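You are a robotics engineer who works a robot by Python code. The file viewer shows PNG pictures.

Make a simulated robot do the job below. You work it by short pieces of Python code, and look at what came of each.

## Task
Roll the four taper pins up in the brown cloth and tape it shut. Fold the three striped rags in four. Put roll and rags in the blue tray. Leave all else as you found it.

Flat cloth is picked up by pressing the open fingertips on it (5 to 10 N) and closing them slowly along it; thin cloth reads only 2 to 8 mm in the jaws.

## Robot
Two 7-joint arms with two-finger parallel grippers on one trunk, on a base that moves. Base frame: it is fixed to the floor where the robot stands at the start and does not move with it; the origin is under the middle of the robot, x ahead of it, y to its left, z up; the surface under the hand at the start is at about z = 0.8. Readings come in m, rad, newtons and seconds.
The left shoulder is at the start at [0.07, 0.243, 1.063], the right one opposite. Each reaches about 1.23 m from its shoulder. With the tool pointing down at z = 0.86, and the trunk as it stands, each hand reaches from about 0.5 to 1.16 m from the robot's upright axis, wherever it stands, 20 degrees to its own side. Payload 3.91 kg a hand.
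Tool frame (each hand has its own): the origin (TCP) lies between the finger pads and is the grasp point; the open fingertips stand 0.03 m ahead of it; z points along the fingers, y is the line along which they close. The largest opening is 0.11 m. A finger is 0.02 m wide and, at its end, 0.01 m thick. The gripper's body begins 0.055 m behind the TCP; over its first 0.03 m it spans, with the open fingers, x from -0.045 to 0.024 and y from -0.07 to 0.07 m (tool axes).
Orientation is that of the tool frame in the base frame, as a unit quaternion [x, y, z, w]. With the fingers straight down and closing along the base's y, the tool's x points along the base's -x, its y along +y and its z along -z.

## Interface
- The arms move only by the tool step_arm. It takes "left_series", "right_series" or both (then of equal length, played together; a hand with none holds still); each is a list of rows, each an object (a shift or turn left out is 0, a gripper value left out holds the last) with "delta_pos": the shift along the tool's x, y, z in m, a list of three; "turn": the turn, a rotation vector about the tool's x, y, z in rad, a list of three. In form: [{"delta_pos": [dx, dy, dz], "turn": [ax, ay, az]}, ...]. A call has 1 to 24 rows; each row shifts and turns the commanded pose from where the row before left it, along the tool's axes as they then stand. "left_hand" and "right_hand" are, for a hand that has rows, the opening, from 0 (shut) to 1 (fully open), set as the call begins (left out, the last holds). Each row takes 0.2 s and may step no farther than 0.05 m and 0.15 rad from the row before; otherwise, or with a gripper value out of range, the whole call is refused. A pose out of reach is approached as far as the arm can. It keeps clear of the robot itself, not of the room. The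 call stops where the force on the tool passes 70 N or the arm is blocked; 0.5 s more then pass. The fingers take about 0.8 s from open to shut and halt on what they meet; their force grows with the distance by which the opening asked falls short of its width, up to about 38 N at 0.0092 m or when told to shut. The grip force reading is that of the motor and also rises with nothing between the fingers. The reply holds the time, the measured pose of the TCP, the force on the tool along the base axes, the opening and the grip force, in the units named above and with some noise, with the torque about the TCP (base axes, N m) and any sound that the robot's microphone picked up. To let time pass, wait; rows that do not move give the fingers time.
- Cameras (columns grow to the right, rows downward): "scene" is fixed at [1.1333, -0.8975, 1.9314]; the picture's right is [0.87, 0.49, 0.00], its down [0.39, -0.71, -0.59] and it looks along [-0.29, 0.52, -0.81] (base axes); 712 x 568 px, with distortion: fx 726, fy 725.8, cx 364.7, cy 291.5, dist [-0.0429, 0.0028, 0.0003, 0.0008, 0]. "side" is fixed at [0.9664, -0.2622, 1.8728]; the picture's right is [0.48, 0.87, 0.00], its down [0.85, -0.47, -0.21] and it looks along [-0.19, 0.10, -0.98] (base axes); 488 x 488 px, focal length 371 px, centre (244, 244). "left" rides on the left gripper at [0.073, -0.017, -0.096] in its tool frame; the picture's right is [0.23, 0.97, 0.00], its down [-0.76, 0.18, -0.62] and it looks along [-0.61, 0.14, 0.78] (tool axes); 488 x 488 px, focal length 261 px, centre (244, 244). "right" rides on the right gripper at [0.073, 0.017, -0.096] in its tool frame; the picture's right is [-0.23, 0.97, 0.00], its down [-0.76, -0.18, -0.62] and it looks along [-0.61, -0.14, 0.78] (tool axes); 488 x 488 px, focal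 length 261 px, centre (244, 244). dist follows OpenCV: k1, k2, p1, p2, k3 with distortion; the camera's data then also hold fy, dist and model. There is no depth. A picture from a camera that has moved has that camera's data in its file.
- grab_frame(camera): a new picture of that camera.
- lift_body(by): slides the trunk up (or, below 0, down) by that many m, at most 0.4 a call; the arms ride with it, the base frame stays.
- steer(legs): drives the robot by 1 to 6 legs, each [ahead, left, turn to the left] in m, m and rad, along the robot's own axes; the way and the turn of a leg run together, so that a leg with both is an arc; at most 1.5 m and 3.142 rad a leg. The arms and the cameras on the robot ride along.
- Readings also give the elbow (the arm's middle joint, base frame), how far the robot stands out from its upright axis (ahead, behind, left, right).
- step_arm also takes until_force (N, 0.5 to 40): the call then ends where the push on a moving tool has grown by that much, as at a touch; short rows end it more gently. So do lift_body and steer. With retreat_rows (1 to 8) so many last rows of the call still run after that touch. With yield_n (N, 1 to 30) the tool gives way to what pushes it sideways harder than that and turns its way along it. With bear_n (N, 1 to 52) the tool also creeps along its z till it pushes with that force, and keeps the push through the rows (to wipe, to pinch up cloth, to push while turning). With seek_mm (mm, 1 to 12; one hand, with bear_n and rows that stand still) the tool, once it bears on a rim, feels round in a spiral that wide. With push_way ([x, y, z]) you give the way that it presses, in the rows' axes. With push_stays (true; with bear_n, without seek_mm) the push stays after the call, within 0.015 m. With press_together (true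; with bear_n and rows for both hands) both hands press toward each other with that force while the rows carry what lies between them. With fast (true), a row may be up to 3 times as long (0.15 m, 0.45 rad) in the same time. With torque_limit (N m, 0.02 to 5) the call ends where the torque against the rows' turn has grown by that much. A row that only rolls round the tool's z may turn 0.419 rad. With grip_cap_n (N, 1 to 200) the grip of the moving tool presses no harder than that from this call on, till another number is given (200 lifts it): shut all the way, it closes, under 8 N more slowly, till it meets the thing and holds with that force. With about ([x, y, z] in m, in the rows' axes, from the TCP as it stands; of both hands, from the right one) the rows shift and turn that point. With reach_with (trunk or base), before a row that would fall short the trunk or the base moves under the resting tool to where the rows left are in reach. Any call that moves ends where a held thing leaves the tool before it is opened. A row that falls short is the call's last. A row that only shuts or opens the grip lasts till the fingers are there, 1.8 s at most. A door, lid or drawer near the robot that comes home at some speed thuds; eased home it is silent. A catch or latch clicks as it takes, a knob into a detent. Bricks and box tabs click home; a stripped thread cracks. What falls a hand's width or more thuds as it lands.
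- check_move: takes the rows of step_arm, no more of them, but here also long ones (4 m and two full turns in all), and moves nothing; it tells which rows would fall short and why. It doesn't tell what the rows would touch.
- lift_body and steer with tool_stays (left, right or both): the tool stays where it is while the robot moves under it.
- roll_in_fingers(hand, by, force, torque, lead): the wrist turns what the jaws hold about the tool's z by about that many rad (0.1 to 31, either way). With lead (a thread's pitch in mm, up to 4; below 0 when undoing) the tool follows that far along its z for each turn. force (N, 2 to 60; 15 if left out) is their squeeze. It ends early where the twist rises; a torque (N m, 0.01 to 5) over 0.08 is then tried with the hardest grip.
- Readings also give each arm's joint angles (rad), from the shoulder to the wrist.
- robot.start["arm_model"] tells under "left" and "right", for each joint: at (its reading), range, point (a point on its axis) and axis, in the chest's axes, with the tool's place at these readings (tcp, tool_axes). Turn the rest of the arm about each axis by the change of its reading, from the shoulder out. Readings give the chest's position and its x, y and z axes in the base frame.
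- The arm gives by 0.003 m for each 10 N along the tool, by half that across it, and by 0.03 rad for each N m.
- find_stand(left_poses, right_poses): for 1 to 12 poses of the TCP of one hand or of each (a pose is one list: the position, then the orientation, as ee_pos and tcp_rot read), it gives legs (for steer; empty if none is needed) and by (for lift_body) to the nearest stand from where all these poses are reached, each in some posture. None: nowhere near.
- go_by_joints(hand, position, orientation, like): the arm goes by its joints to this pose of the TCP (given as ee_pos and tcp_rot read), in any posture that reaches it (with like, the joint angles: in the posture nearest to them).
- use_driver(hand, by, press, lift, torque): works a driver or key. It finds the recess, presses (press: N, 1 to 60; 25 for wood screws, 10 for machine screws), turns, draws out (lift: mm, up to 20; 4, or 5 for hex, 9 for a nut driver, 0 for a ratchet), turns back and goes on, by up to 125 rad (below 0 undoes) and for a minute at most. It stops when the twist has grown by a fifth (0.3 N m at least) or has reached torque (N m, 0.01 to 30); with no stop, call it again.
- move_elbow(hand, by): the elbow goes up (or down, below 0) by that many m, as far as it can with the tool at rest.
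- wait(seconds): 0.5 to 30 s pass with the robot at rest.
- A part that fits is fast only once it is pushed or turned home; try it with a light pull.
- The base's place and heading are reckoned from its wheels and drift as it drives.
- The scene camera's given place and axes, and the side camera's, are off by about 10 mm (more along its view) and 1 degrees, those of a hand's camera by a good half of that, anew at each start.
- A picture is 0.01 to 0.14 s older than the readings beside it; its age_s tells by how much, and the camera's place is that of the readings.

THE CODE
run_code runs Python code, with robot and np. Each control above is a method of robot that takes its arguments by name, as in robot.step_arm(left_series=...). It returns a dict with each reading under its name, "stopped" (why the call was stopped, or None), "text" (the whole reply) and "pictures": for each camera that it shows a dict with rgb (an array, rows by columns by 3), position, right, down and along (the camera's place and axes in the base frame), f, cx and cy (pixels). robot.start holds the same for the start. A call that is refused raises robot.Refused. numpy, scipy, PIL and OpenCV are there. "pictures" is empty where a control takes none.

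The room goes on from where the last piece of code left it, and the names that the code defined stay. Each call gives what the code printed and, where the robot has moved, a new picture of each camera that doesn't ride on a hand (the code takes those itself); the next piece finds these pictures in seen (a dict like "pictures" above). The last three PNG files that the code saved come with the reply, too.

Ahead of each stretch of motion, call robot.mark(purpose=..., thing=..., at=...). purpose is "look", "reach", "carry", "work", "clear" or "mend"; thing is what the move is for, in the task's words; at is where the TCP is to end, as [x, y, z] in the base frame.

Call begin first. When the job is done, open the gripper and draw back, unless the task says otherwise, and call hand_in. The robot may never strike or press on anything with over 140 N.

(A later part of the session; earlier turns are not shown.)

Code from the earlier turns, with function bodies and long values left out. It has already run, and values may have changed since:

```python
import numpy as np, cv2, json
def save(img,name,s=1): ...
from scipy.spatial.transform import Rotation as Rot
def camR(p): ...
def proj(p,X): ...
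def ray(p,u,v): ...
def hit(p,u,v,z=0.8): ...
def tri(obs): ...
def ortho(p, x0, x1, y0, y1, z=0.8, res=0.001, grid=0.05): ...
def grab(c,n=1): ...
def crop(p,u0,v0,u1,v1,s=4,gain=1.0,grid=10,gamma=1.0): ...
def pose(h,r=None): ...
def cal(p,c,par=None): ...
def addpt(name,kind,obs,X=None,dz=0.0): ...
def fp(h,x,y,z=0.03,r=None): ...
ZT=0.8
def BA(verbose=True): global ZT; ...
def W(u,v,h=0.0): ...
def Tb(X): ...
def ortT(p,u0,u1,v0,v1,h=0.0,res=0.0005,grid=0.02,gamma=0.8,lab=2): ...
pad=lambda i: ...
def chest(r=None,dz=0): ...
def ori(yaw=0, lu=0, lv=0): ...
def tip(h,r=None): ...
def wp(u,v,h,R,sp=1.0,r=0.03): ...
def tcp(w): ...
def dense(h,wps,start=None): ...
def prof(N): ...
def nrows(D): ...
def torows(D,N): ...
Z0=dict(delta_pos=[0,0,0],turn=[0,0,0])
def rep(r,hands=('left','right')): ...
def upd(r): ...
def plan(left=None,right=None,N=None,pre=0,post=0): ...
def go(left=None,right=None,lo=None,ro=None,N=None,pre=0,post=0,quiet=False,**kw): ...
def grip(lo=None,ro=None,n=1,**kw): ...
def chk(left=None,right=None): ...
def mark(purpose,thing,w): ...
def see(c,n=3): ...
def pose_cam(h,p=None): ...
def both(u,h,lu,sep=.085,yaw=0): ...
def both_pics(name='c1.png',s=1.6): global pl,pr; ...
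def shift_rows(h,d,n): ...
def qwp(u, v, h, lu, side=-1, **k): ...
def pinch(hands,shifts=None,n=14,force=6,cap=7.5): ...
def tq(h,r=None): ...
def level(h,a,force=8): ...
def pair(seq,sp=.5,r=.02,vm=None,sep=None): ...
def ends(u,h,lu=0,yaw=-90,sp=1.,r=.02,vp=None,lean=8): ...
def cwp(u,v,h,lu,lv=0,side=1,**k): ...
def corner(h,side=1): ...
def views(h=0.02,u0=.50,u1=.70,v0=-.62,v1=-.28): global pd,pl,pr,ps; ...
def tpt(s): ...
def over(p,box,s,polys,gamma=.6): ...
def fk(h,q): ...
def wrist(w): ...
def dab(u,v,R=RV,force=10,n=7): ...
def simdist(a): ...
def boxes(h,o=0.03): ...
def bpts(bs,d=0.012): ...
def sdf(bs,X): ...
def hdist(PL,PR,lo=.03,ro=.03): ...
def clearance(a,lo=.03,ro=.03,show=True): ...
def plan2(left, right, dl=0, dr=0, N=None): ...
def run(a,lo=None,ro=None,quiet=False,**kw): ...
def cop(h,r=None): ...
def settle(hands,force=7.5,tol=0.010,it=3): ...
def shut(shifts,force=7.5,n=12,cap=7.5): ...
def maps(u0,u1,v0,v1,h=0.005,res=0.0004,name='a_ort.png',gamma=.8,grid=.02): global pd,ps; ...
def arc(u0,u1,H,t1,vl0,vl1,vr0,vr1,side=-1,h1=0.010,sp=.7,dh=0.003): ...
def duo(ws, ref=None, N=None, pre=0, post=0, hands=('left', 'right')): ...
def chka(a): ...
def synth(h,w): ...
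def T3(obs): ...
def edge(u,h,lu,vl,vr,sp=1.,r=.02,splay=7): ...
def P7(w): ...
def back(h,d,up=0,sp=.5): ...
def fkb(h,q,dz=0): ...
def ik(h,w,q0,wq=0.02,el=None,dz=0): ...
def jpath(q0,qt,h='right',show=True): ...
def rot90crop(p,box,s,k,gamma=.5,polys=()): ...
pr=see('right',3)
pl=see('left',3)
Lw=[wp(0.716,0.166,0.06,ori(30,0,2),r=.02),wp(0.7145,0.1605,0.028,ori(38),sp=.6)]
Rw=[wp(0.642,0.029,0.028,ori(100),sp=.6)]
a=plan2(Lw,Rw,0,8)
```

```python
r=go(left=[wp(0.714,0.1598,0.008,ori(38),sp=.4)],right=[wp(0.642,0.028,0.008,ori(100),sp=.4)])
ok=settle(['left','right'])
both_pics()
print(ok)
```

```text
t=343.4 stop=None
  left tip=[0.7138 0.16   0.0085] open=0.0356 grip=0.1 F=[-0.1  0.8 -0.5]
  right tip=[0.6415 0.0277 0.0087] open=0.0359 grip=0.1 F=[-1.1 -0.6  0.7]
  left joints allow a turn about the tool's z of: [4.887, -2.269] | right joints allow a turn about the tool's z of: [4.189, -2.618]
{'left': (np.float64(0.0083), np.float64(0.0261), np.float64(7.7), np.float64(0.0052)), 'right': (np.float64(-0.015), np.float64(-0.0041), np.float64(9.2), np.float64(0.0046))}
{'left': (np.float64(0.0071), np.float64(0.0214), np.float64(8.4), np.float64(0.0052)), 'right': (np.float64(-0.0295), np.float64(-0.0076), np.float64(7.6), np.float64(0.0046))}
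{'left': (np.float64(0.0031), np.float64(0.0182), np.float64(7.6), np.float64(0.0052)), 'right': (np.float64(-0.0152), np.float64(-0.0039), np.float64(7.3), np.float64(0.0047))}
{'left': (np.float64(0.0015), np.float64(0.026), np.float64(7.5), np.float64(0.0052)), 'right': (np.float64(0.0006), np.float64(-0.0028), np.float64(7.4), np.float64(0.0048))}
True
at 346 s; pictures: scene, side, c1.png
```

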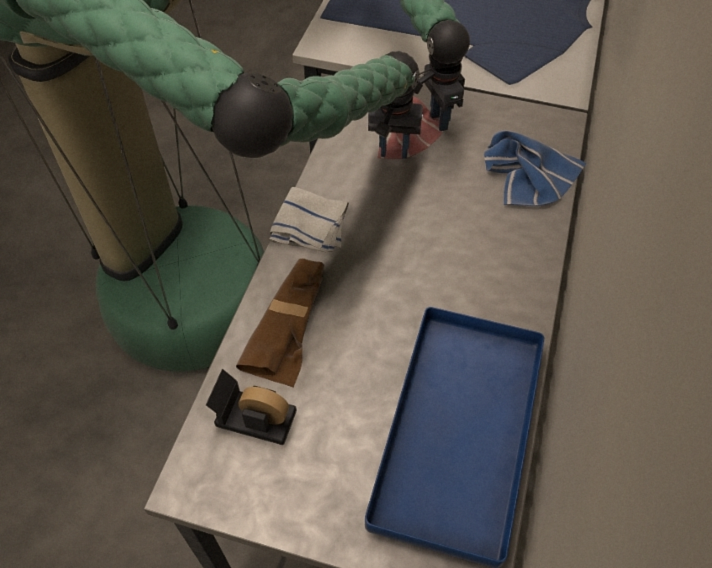

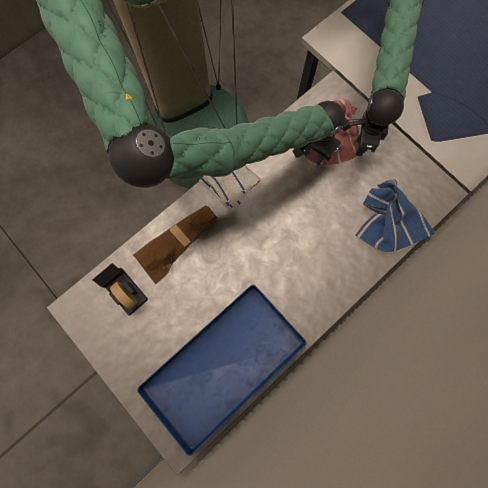

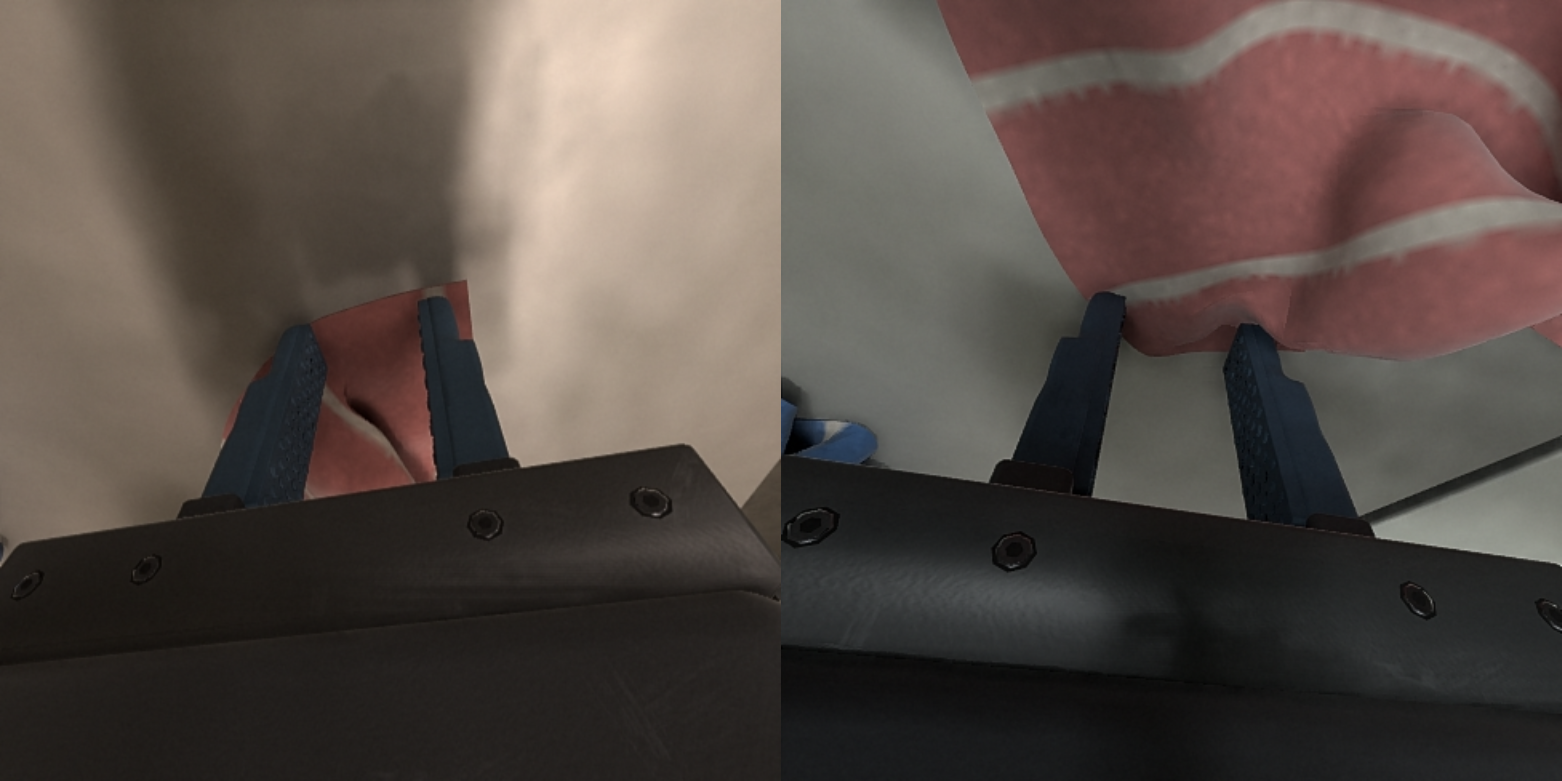

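```python
mark('work','red striped rag',pose('left')[0])
r=shut({'left':[0.002,0.0015,0],'right':[0,0,0]})
both_pics()
```

```text
t=351.3 stop=None
  left tip=[0.7156 0.1608 0.0054] open=0.0022 grip=17.0 F=[-2.9 -3.6  8.4]
  right tip=[0.6432 0.0291 0.0049] open=0.0027 grip=8.5 F=[0.5 1.4 6.5]
  left joints allow a turn about the tool's z of: [4.887, -2.443] | right joints allow a turn about the tool's z of: [4.189, -2.618]
at 351 s; pictures: scene, side, c1.png
```

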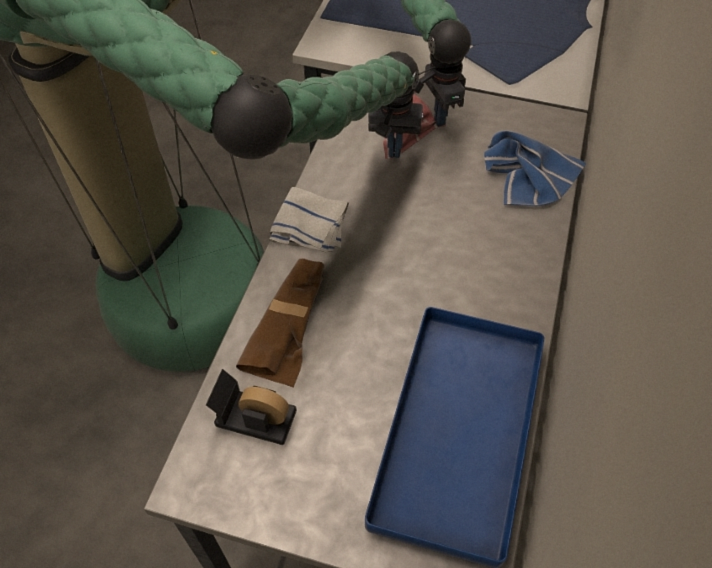

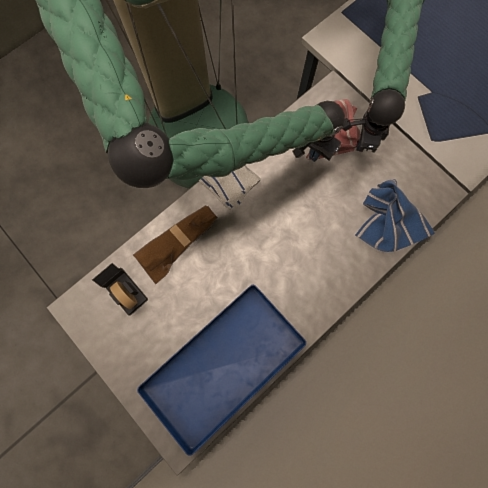

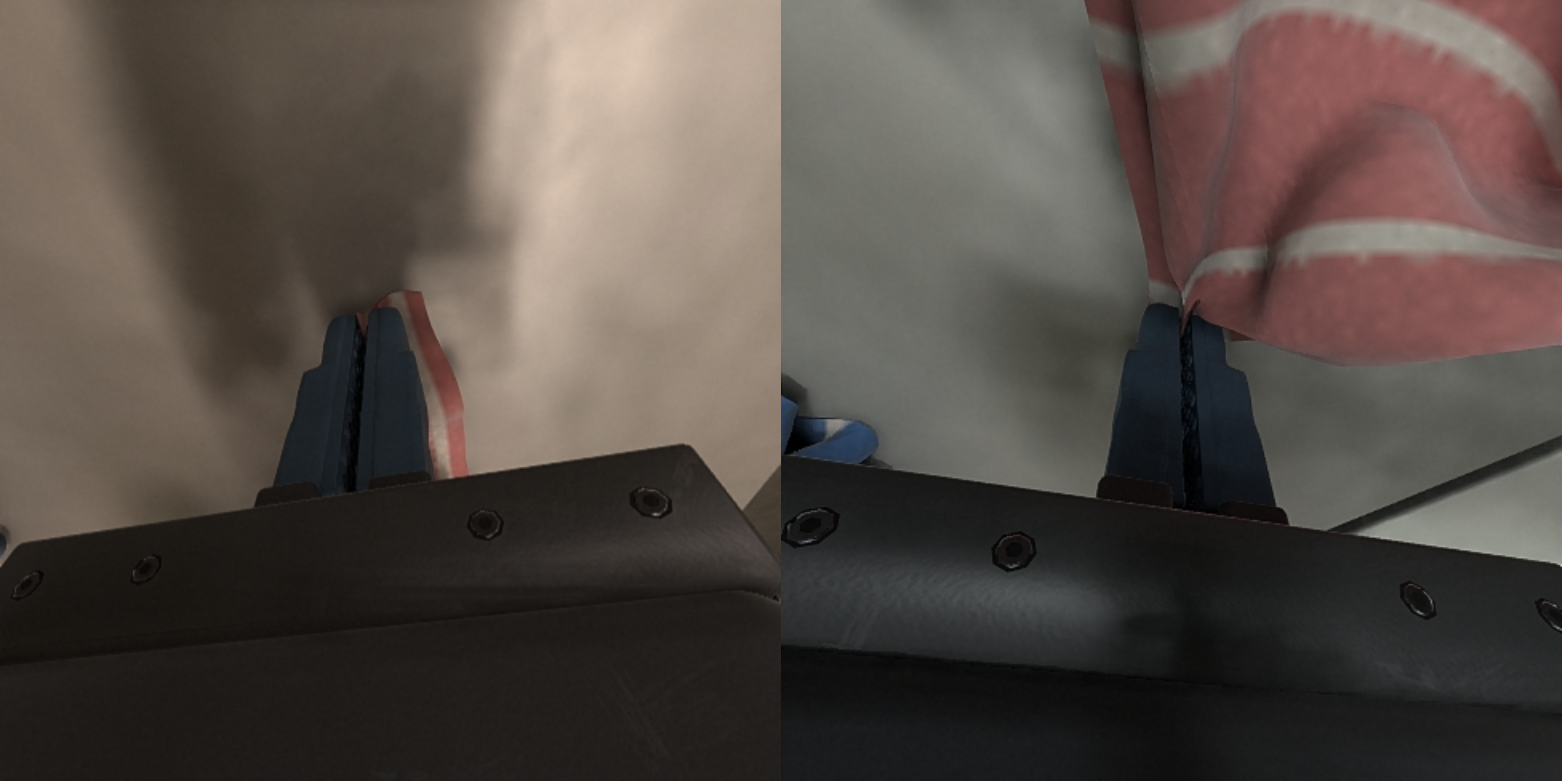

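```python
def smoothQ(Q,rs):
    Q=np.array(Q,float); n=len(Q); Ls=np.linalg.norm(np.diff(Q[:,:3],axis=0),axis=1)+1e-9
    ss=np.linspace(0,n-1,(n-1)*120+1); out=np.stack([np.interp(ss,np.arange(n),Q[:,k]) for k in range(Q.shape[1])],1)
    for i in range(1,n-1):
        a=min(rs[i]/Ls[i-1],.5); b=min(rs[i]/Ls[i],.5)
        if a<=0 or b<=0: continue
        A=Q[i]+(Q[i-1]-Q[i])*a; B=Q[i]+(Q[i+1]-Q[i])*b
        mk=(ss>=i-a)&(ss<=i+b); t=np.interp(ss[mk],[i-a,i,i+b],[0,.5,1])[:,None]; out[mk]=(1-t)**2*A+2*t*(1-t)*Q[i]+t**2*B
    return ss,out
PK=['u','v','h','psi','sep','yl','yr','s','f']
def pairpose(q):
    u,v,h,psi,sep,yl,yr,s,f=q; c,sn=np.cos(np.radians(psi)),np.sin(np.radians(psi))
    # psi: direction from the right tip to the left tip; s: splay; f: lean toward psi+90
    return {'left':(W(u+c*sep/2,v+sn*sep/2,h),ori(yl,s*c-f*sn,s*sn+f*c)),'right':(W(u-c*sep/2,v-sn*sep/2,h),ori(yr,-s*c-f*sn,-s*sn+f*c))}
def pair(ws,start,N=None,post=0,pre=0):
    global PQ
    tl,tr=tip('left'),tip('right'); m=(tl+tr)/2; d=tl-tr
    psi=np.degrees(np.arctan2(d[1],d[0])); psi+=360*round((start.get('psi',psi)-psi)/360)
    cur=dict(start); cur.update(u=m[0],v=m[1],h=m[2],psi=psi,sep=np.hypot(d[0],d[1]))
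    Q=[[cur[k] for k in PK]]; sps=[1]; rs=[0]
    for w in ws:
        cur={**cur,**{k:w[k] for k in PK if k in w}}; Q.append([cur[k] for k in PK]); sps.append(w.get('sp',1)); rs.append(w.get('r',.03))
    PQ=dict(cur); ss,out=smoothQ(Q,rs); n=len(Q); P=[pairpose(q) for q in out]
    sp=np.array([sps[min(int(s)+1,n-1)] for s in ss[:-1]]); D={}; cs=[]; fade=np.clip(1-ss,0,1)
    for h in('left','right'):
        Rs=Rot.concatenate([p[h][1] for p in P]); Tp=np.array([p[h][0] for p in P]); P0,R0_=pose(h)
        Rs=Rs*Rot.from_rotvec(fade[:,None]*(Rs[0].inv()*R0_).as_rotvec()); Tp=Tp+fade[:,None]*(P0+R0_.apply([0,0,.03])-Tp[0])
        T=Tp-Rs.apply([0,0,.03]); D[h]=(T,Rs)
        cs.append(np.maximum(np.linalg.norm(np.diff(T,axis=0),axis=1)/(0.046*sp),(Rs[:-1].inv()*Rs[1:]).magnitude()/0.142))
    c=np.r_[0,np.cumsum(np.max(cs,0)+1e-7)]; N=max(N or 0,max(2,int(np.ceil(c[-1]+1))))
    return {h+'_series':[Z0]*pre+torows((*D[h],c),N)+[Z0]*post for h in D}
a=pair([dict(u=0.672,v=0.095,h=0.04,psi=60,sep=0.144,yl=15,yr=102,s=3,f=0,sp=.5),
        dict(u=0.63,v=0.07,h=0.17,psi=35,sep=0.142,yl=-42,yr=102,s=8,f=10,sp=.7,r=.06),
        dict(u=0.563,v=-0.06,h=0.30,psi=0,sep=0.142,yl=-90,yr=90,s=8,f=25,sp=.7)],dict(yl=38,yr=100,s=0,f=0),post=2)
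clearance(a,.003,.003); print(chka(a))
```

```text
hand gap mm [-3 10  8  5  4  5  7  9 10 11 12 14 16 17 19 20 21 22 22 22] | body low [0.096 0.094] max u [0.791 0.713]
20 rows: every row is in reach
True
at 351 s; pictures: scene, side
```

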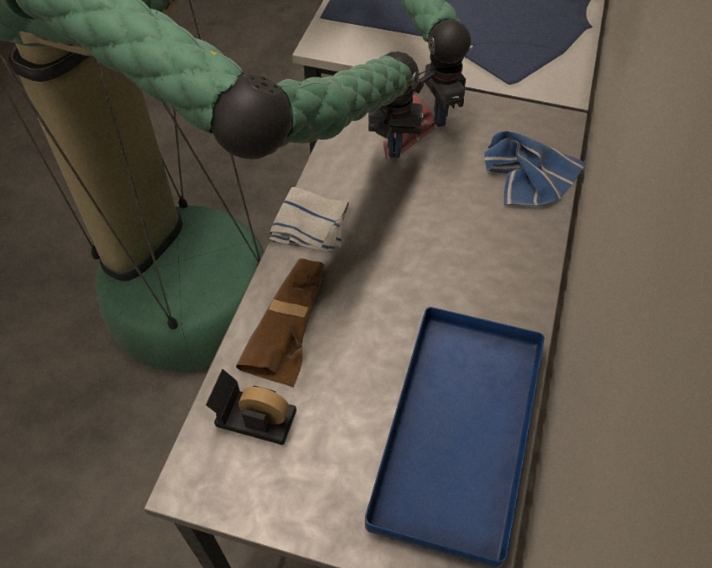

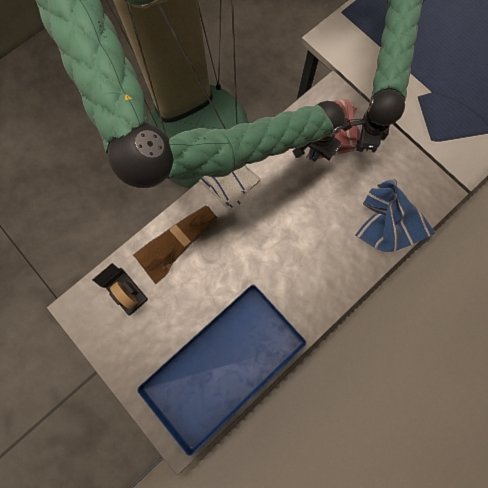

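```python
a=pair([dict(u=0.672,v=0.095,h=0.04,psi=60,sep=0.145,yl=15,yr=102,s=7,f=0,sp=.5),
        dict(u=0.63,v=0.07,h=0.17,psi=35,sep=0.143,yl=-42,yr=102,s=10,f=10,sp=.7,r=.06),
        dict(u=0.563,v=-0.06,h=0.30,psi=0,sep=0.143,yl=-90,yr=90,s=8,f=25,sp=.7)],dict(yl=38,yr=100,s=0,f=0),post=2)
D=clearance(a,.003,.003)
if D[1:].min()>0.008 and chka(a):
    mark('carry','red striped rag',W(0.634,-0.05,0.327))
    run(a,lo=0,ro=0,grip_cap_n=25)
    both_pics()
    ps=see('scene'); pd=see('side')
    save(np.hstack([crop(ps,230,0,470,260,s=3,gamma=.7),crop(pd,190,40,385,235,s=4,gamma=.7)]),'b.png')
```

```text
hand gap mm [ 0 16 20 20 20 19 18 17 18 18 19 20 21 21 21 22 23 23 23 23] | body low [0.095 0.093] max u [0.792 0.713]
20 rows: every row is in reach
t=355.7 stop=None
  left tip=[ 0.6324 -0.0621  0.2939] open=0.0022 grip=24.0 F=[-7.2  0.6  0. ]
  right tip=[ 0.4918 -0.0593  0.2984] open=0.0024 grip=21.9 F=[ 6.7  0.1 -0.2]
  left joints allow a turn about the tool's z of: [2.793, -3.142] | right joints allow a turn about the tool's z of: [2.793, -3.142]
at 359 s; pictures: scene, side, c1.png, b.png
```

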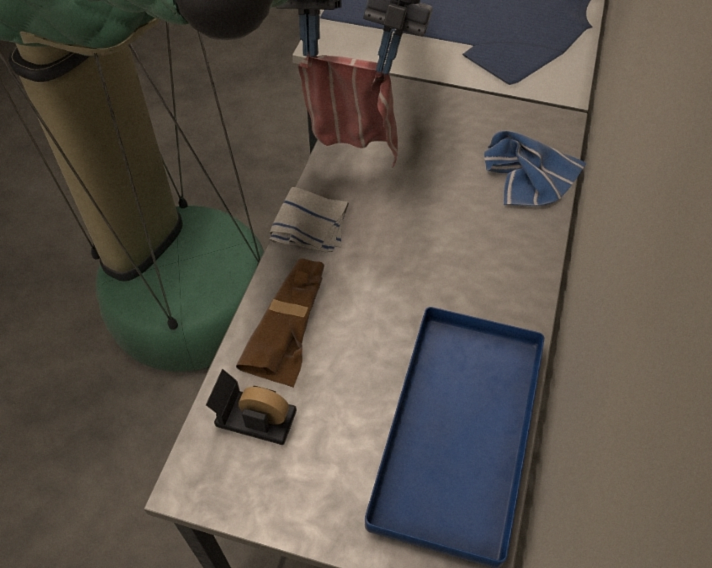

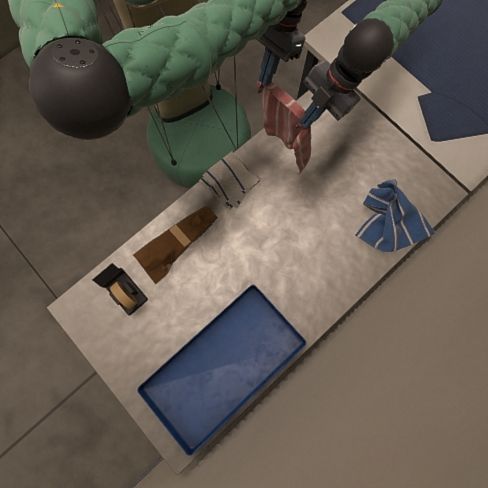

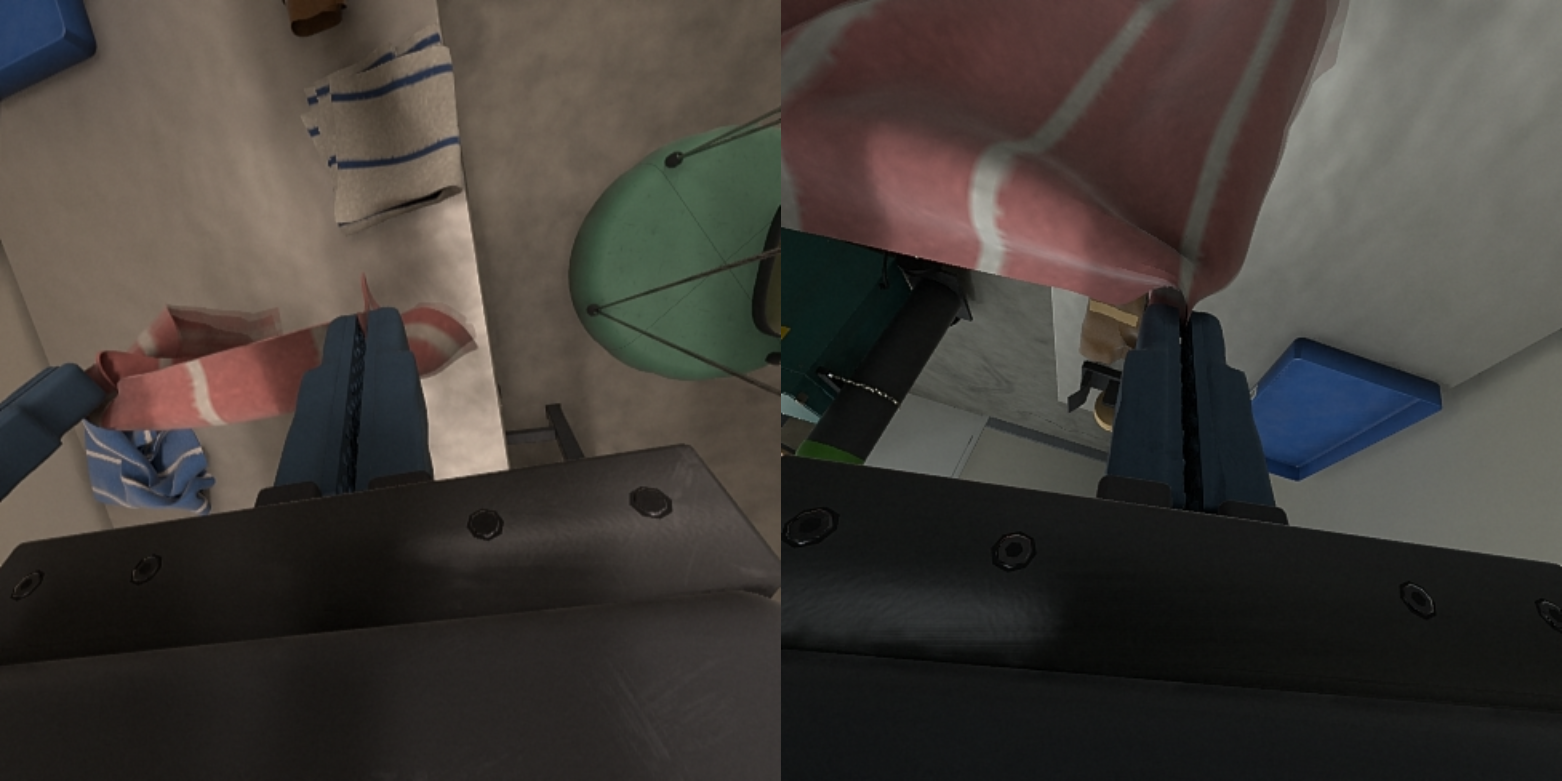

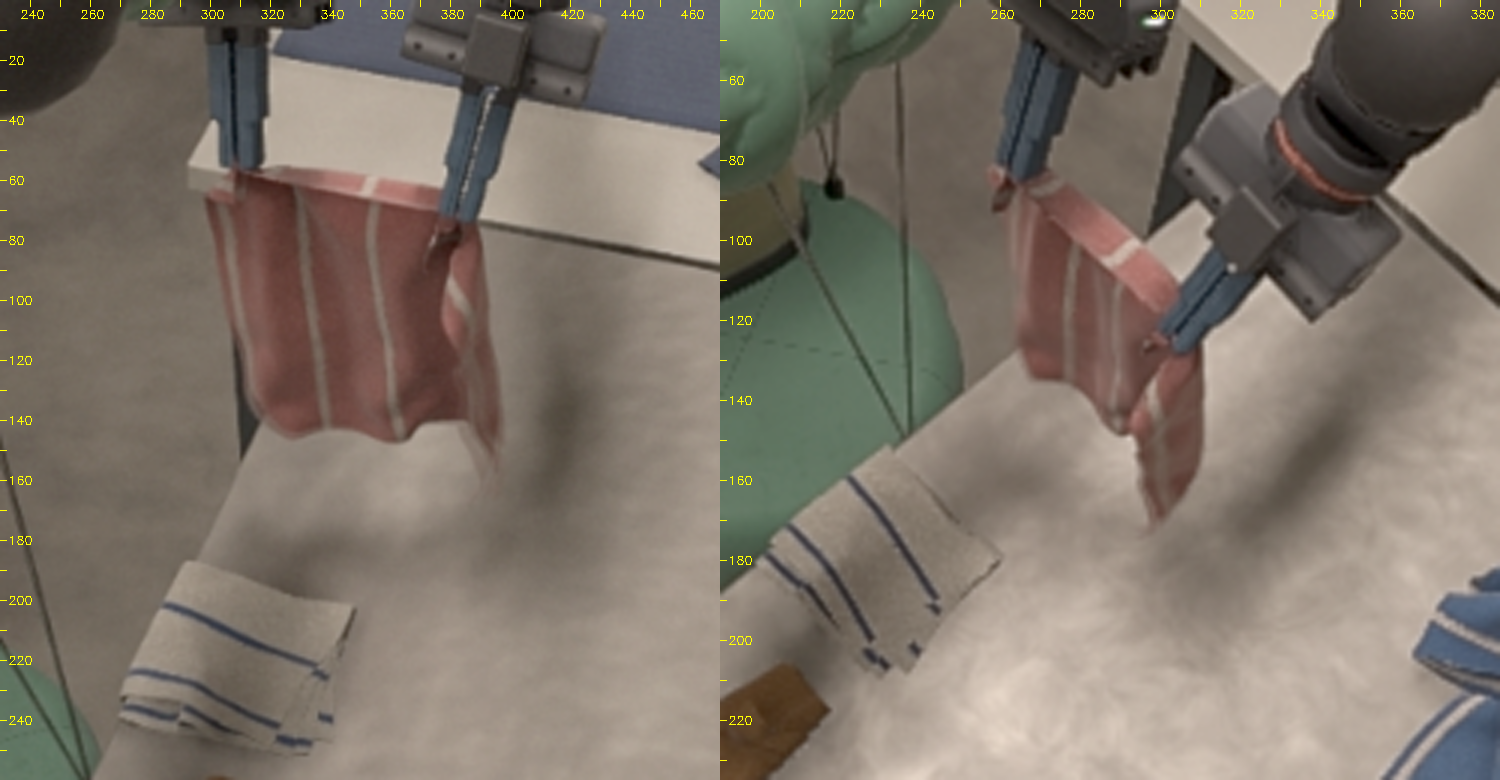

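```python
ps=see('scene'); pd=see('side'); both_pics()
save(np.hstack([crop(ps,280,40,430,190,s=5,gamma=.6),crop(pd,235,70,335,195,s=6,gamma=.6)]),'b.png')
```

```text
at 360 s; pictures: c1.png, b.png
```

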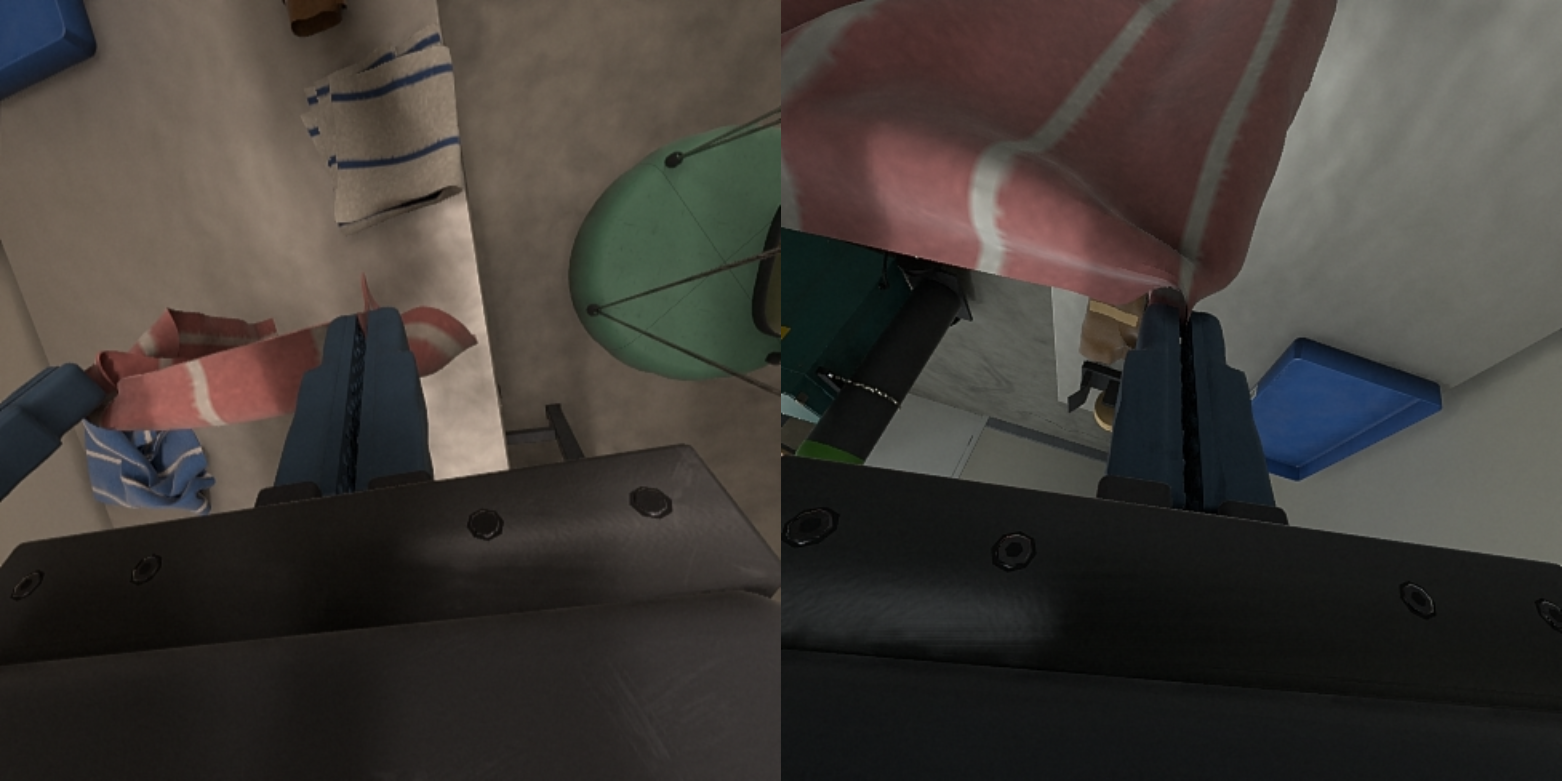

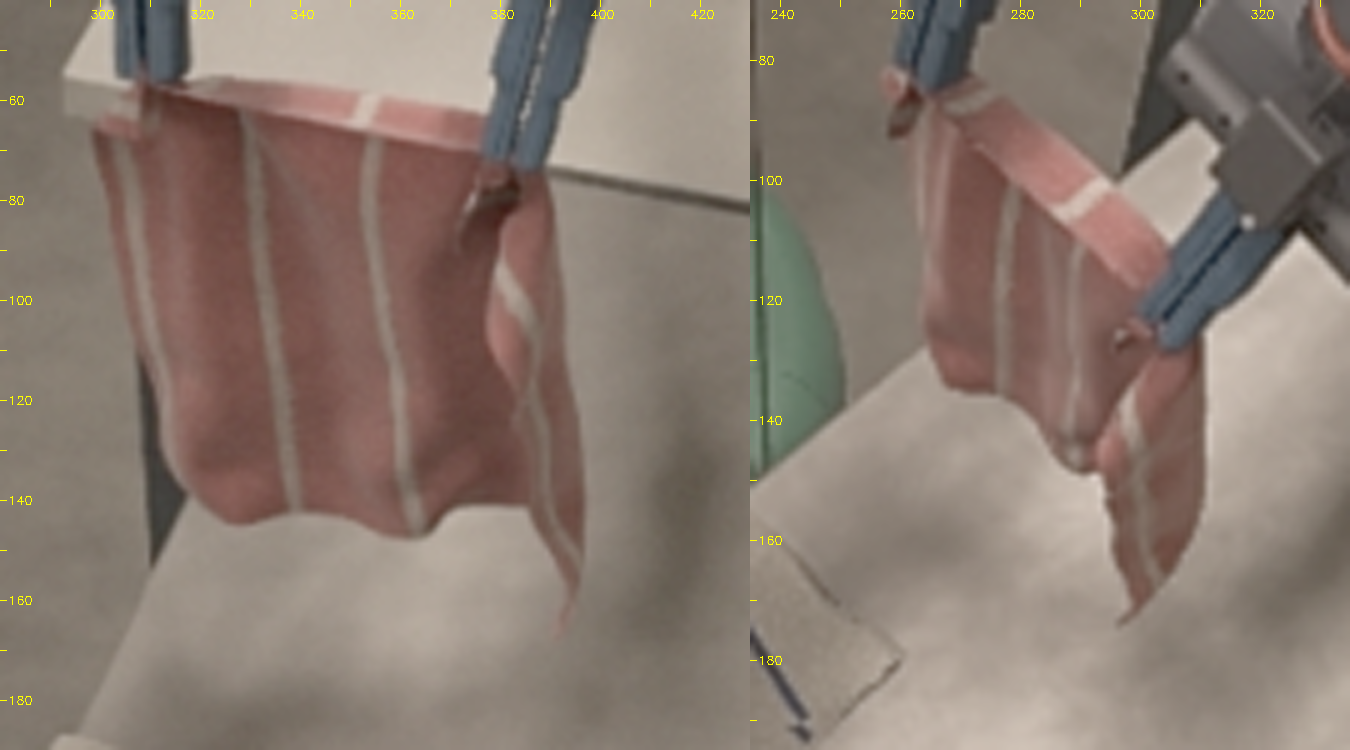

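```python
for n,a_,b_ in [('C',(391.5,167),(296,174.5)),('s5',(395,153),(303,168)),('s3',(364,147),(289.5,148.5)),('s2',(339,142.5),(277,136)),('near',(327,145),(269,135)),('B',(371.5,90),(296,128)),('A',(299,66),(258,92))]:
    print(n,T3([(ps,*a_),(pd,*b_)]))
print('C right', T3([(ps,391.5,167),(pd,296,174.5),(pr,274/1.6,319/1.6)]))
print('A right', T3([(pd,258,92),(pr,364/1.6,273/1.6)]), T3([(ps,299,66),(pr,476/1.6,340/1.6)]))
```

```text
C (array([ 0.6615, -0.0742,  0.0673]), array([0.0001, 0.0001]))
s5 (array([ 0.6639, -0.0538,  0.0885]), array([0.0013, 0.0013]))
s3 (array([ 0.589 , -0.0309,  0.0655]), array([0.0002, 0.0002]))
s2 (array([ 0.5328, -0.0291,  0.0617]), array([0.0002, 0.0002]))
near (array([ 0.5125, -0.0445,  0.0618]), array([0.002, 0.002]))
B (array([ 0.611 , -0.0583,  0.2427]), array([0.0002, 0.0002]))
A (array([ 0.4813, -0.0762,  0.2777]), array([0.0085, 0.0085]))
C right (array([ 0.6599, -0.0716,  0.0627]), array([0.0016, 0.0009, 0.0014]))
A right (array([ 0.4937, -0.0809,  0.2838]), array([0.0001, 0.0001])) (array([ 0.4601, -0.0452,  0.2558]), array([0.0008, 0.0008]))
at 360 s; pictures: none, as the robot has not moved
```

```python
a=pair([dict(u=0.545,v=-0.10,h=0.255,sep=0.136,sp=.6,r=.03),
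        dict(u=0.545,v=-0.045,h=0.205,f=35,sp=.5,r=.04),
        dict(u=0.545,v=0.06,h=0.135,f=35,sp=.5)],PQ,post=2)
D=clearance(a,.003,.003)
if D.min()>0.008 and chka(a):
    mark('work','red striped rag',W(0.613,0.077,0.16))
    run(a)
    both_pics()
    maps(0.40,0.78,-0.16,0.14,res=0.0005)
```

```text
hand gap mm [20 18 16 15 14 13 13 13 13 13 13 13 13 13] | body low [0.165 0.177] max u [0.717 0.549]
14 rows: every row is in reach
t=363.5 stop=None
  left tip=[0.6149 0.059  0.1355] open=0.0019 grip=23.5 F=[-4.7  0.6  0. ]
  right tip=[0.4756 0.061  0.1359] open=0.0024 grip=22.3 F=[ 3.5 -0.2  0.4]
  left joints allow a turn about the tool's z of: [2.443, -3.491] | right joints allow a turn about the tool's z of: [2.618, -3.316]
at 363 s; pictures: scene, side, c1.png, a_ort.png
```

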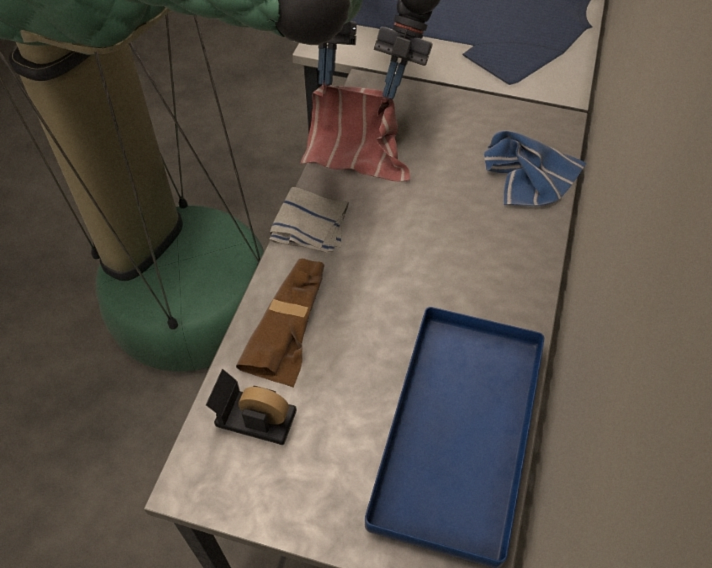

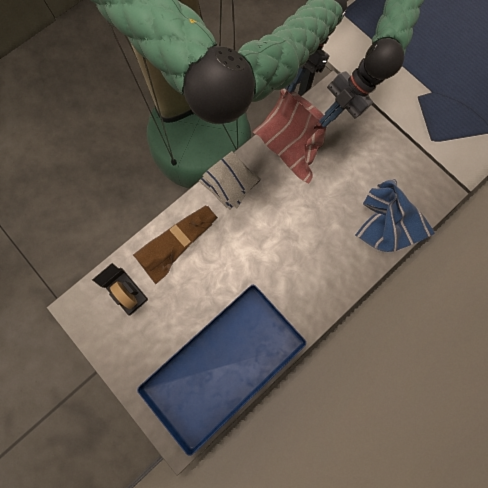

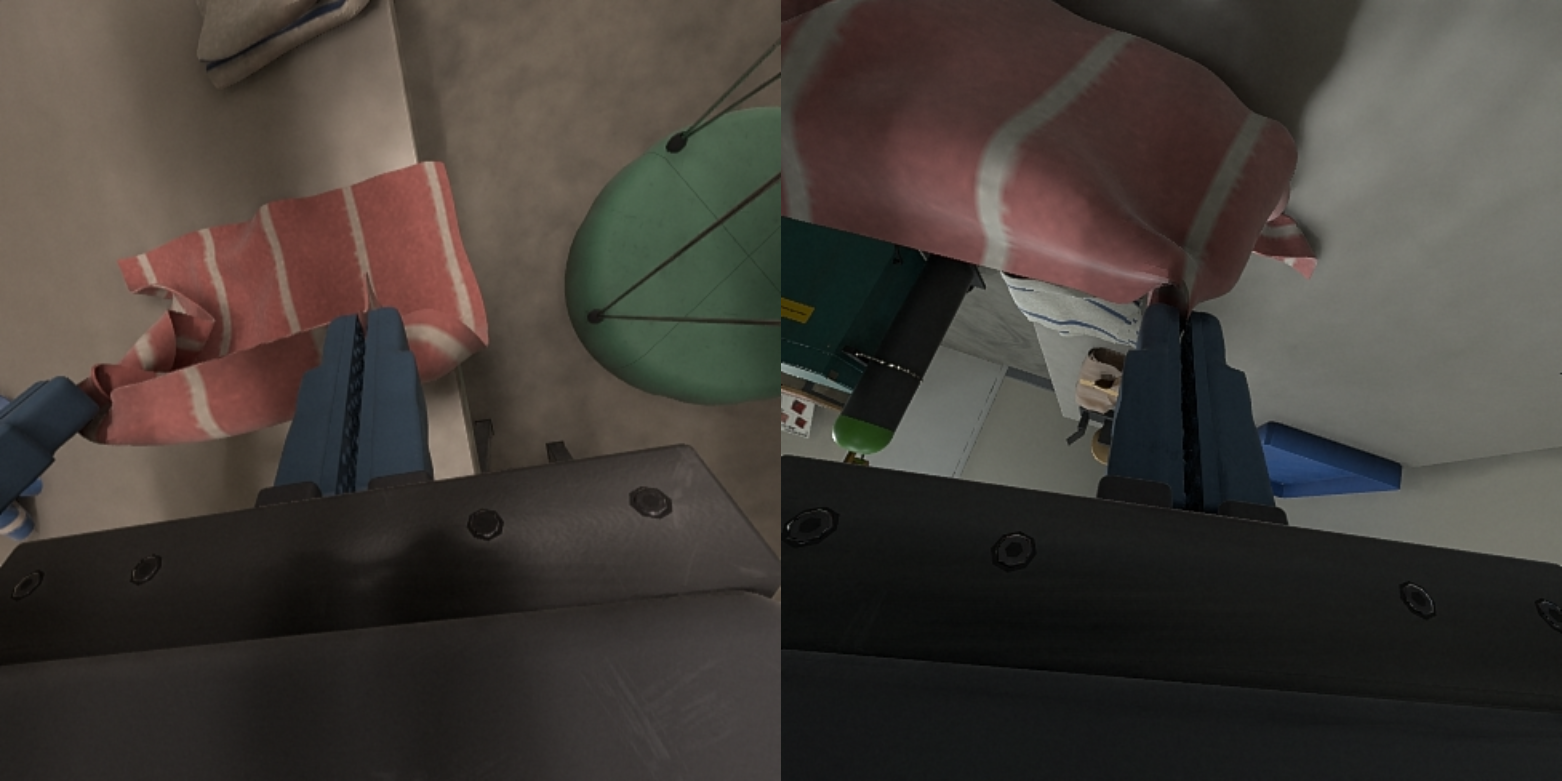

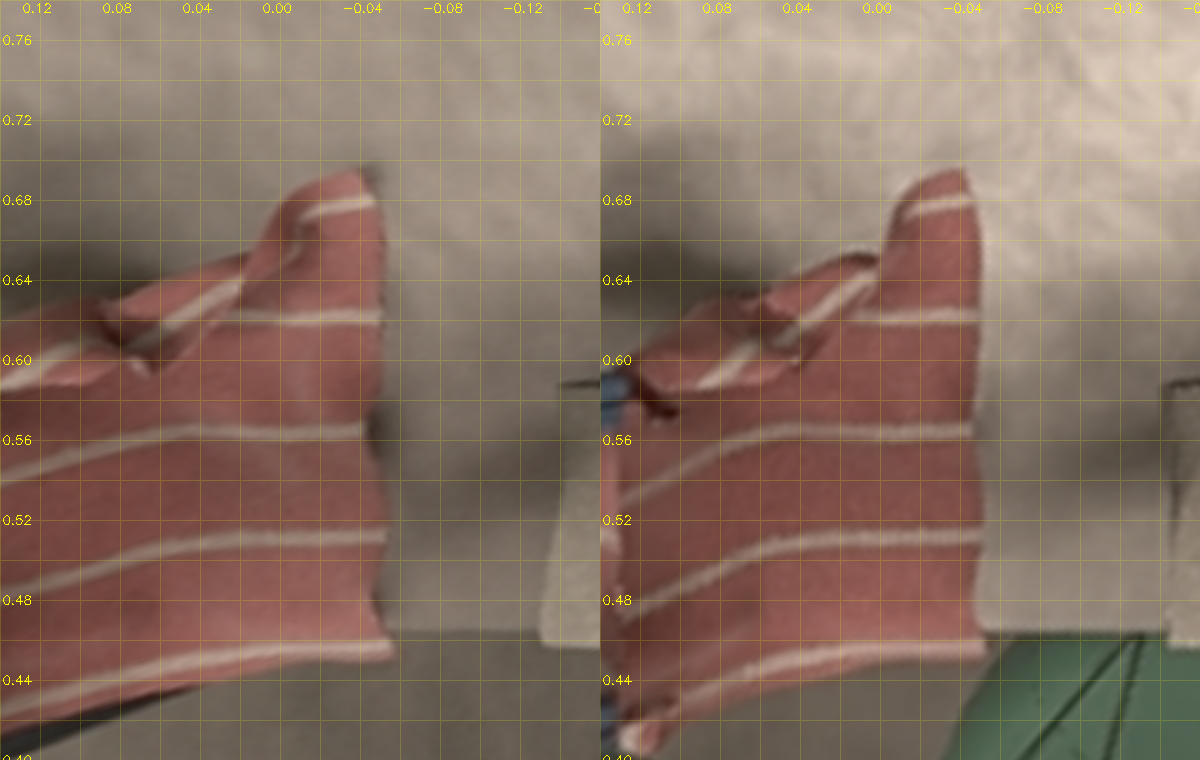

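```python
PK=['u','v','h','psi','sep','yl','yr','s','f','g','dh']
def pairpose(q):
    u,v,h,psi,sep,yl,yr,s,f,g,dh=q; c,sn=np.cos(np.radians(psi)),np.sin(np.radians(psi))
    # psi: direction from the right tip to the left tip; s: splay; f: lean toward psi+90; g: common lean toward psi; dh: left tip higher
    return {'left':(W(u+c*sep/2,v+sn*sep/2,h+dh/2),ori(yl,(g+s)*c-f*sn,(g+s)*sn+f*c)),'right':(W(u-c*sep/2,v-sn*sep/2,h-dh/2),ori(yr,(g-s)*c-f*sn,(g-s)*sn+f*c))}
PQ.update(g=0,dh=0); Q0=dict(PQ)
a=pair([dict(u=0.552,v=0.055,h=0.108,f=22,sep=0.137,sp=.5,r=.02),
        dict(u=0.562,v=-0.005,h=0.078,f=0,g=-10,sp=.5)],Q0,post=2)
D=clearance(a,.003,.003)
if D.min()>0.006 and chka(a):
    run(a)
    both_pics()
    ps=see('scene'); pd=see('side')
    save(np.hstack([crop(ps,280,60,430,210,s=5,gamma=.6),crop(pd,235,80,335,205,s=6,gamma=.6)]),'b.png')
```

```text
hand gap mm [17 18 20 22 23 23 23 23] | body low [0.16  0.155] max u [0.709 0.543]
8 rows: every row is in reach
t=365.5 stop=None
  left tip=[ 0.6323 -0.0065  0.0782] open=0.0019 grip=22.6 F=[-5.   0.7 -0.8]
  right tip=[ 0.4941 -0.0038  0.0773] open=0.0024 grip=22.3 F=[ 2.9 -0.6  0.3]
  left joints allow a turn about the tool's z of: [2.967, -3.491] | right joints allow a turn about the tool's z of: [4.189, -3.84]
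at 365 s; pictures: scene, side, c1.png, b.png
```

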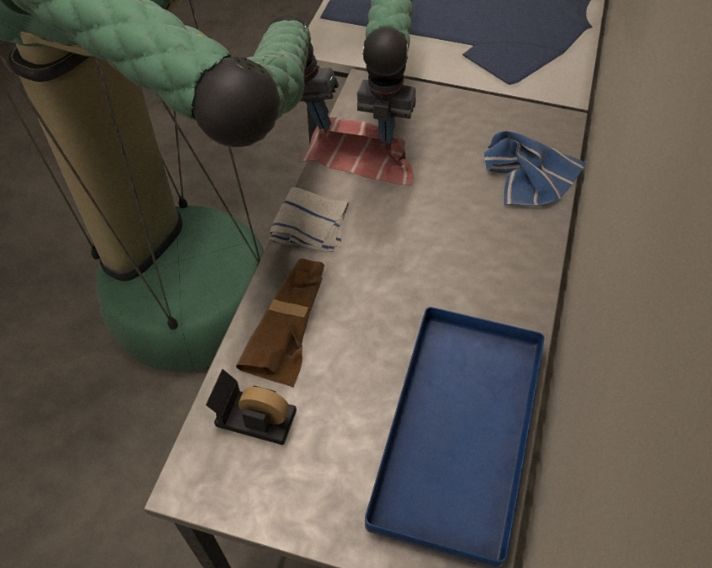

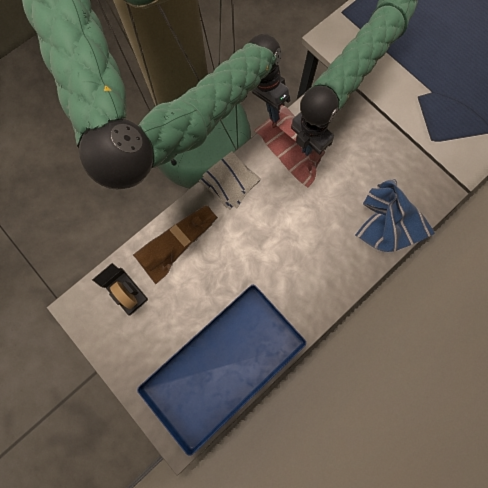

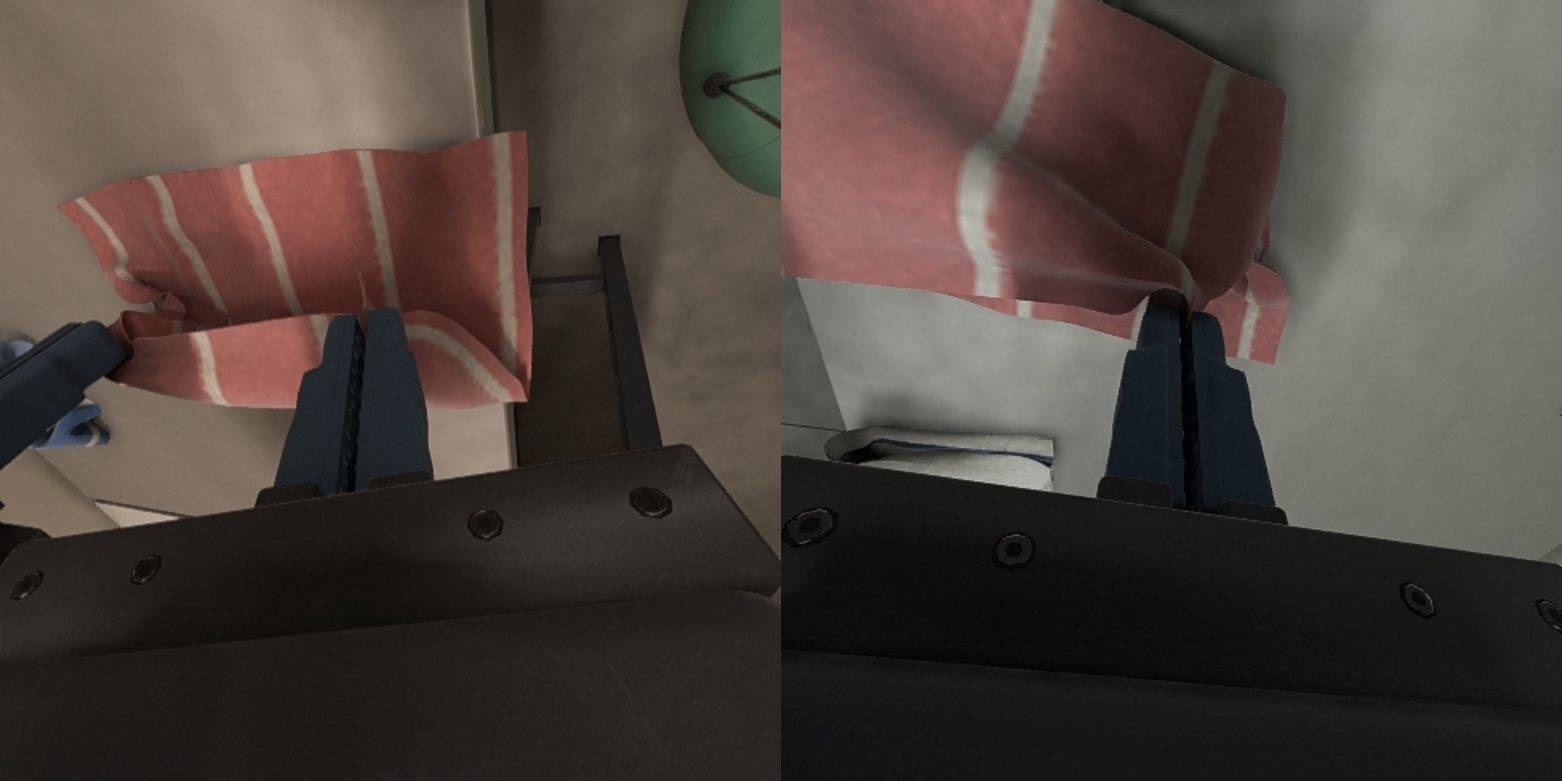

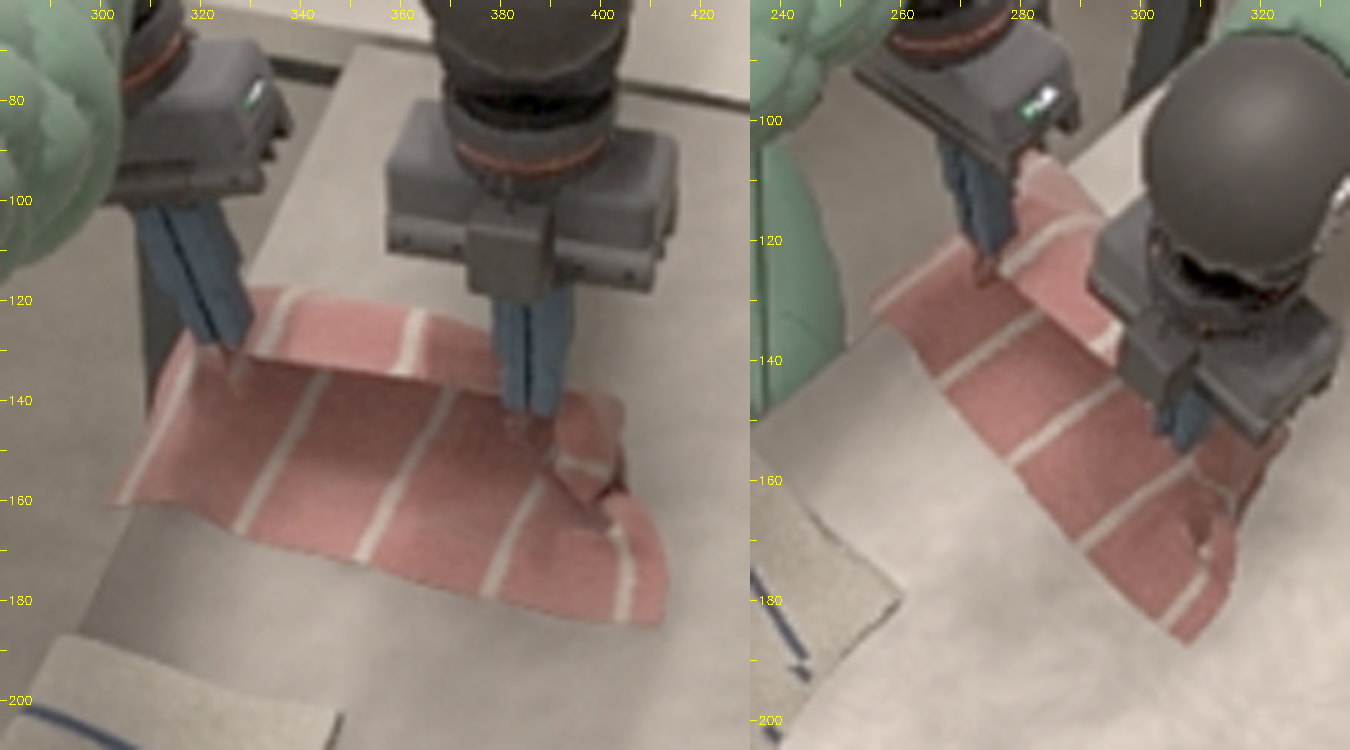

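```python
pr=see('right',5); pl=see('left',5)
save(np.hstack([crop(pr,20,110,170,260,s=6,gamma=.6),crop(pl,200,20,350,245,s=4,gamma=.6)]),'c2.png')
maps(0.42,0.76,-0.10,0.14,res=0.0004)
```

```text
at 365 s; pictures: c2.png, a_ort.png
```

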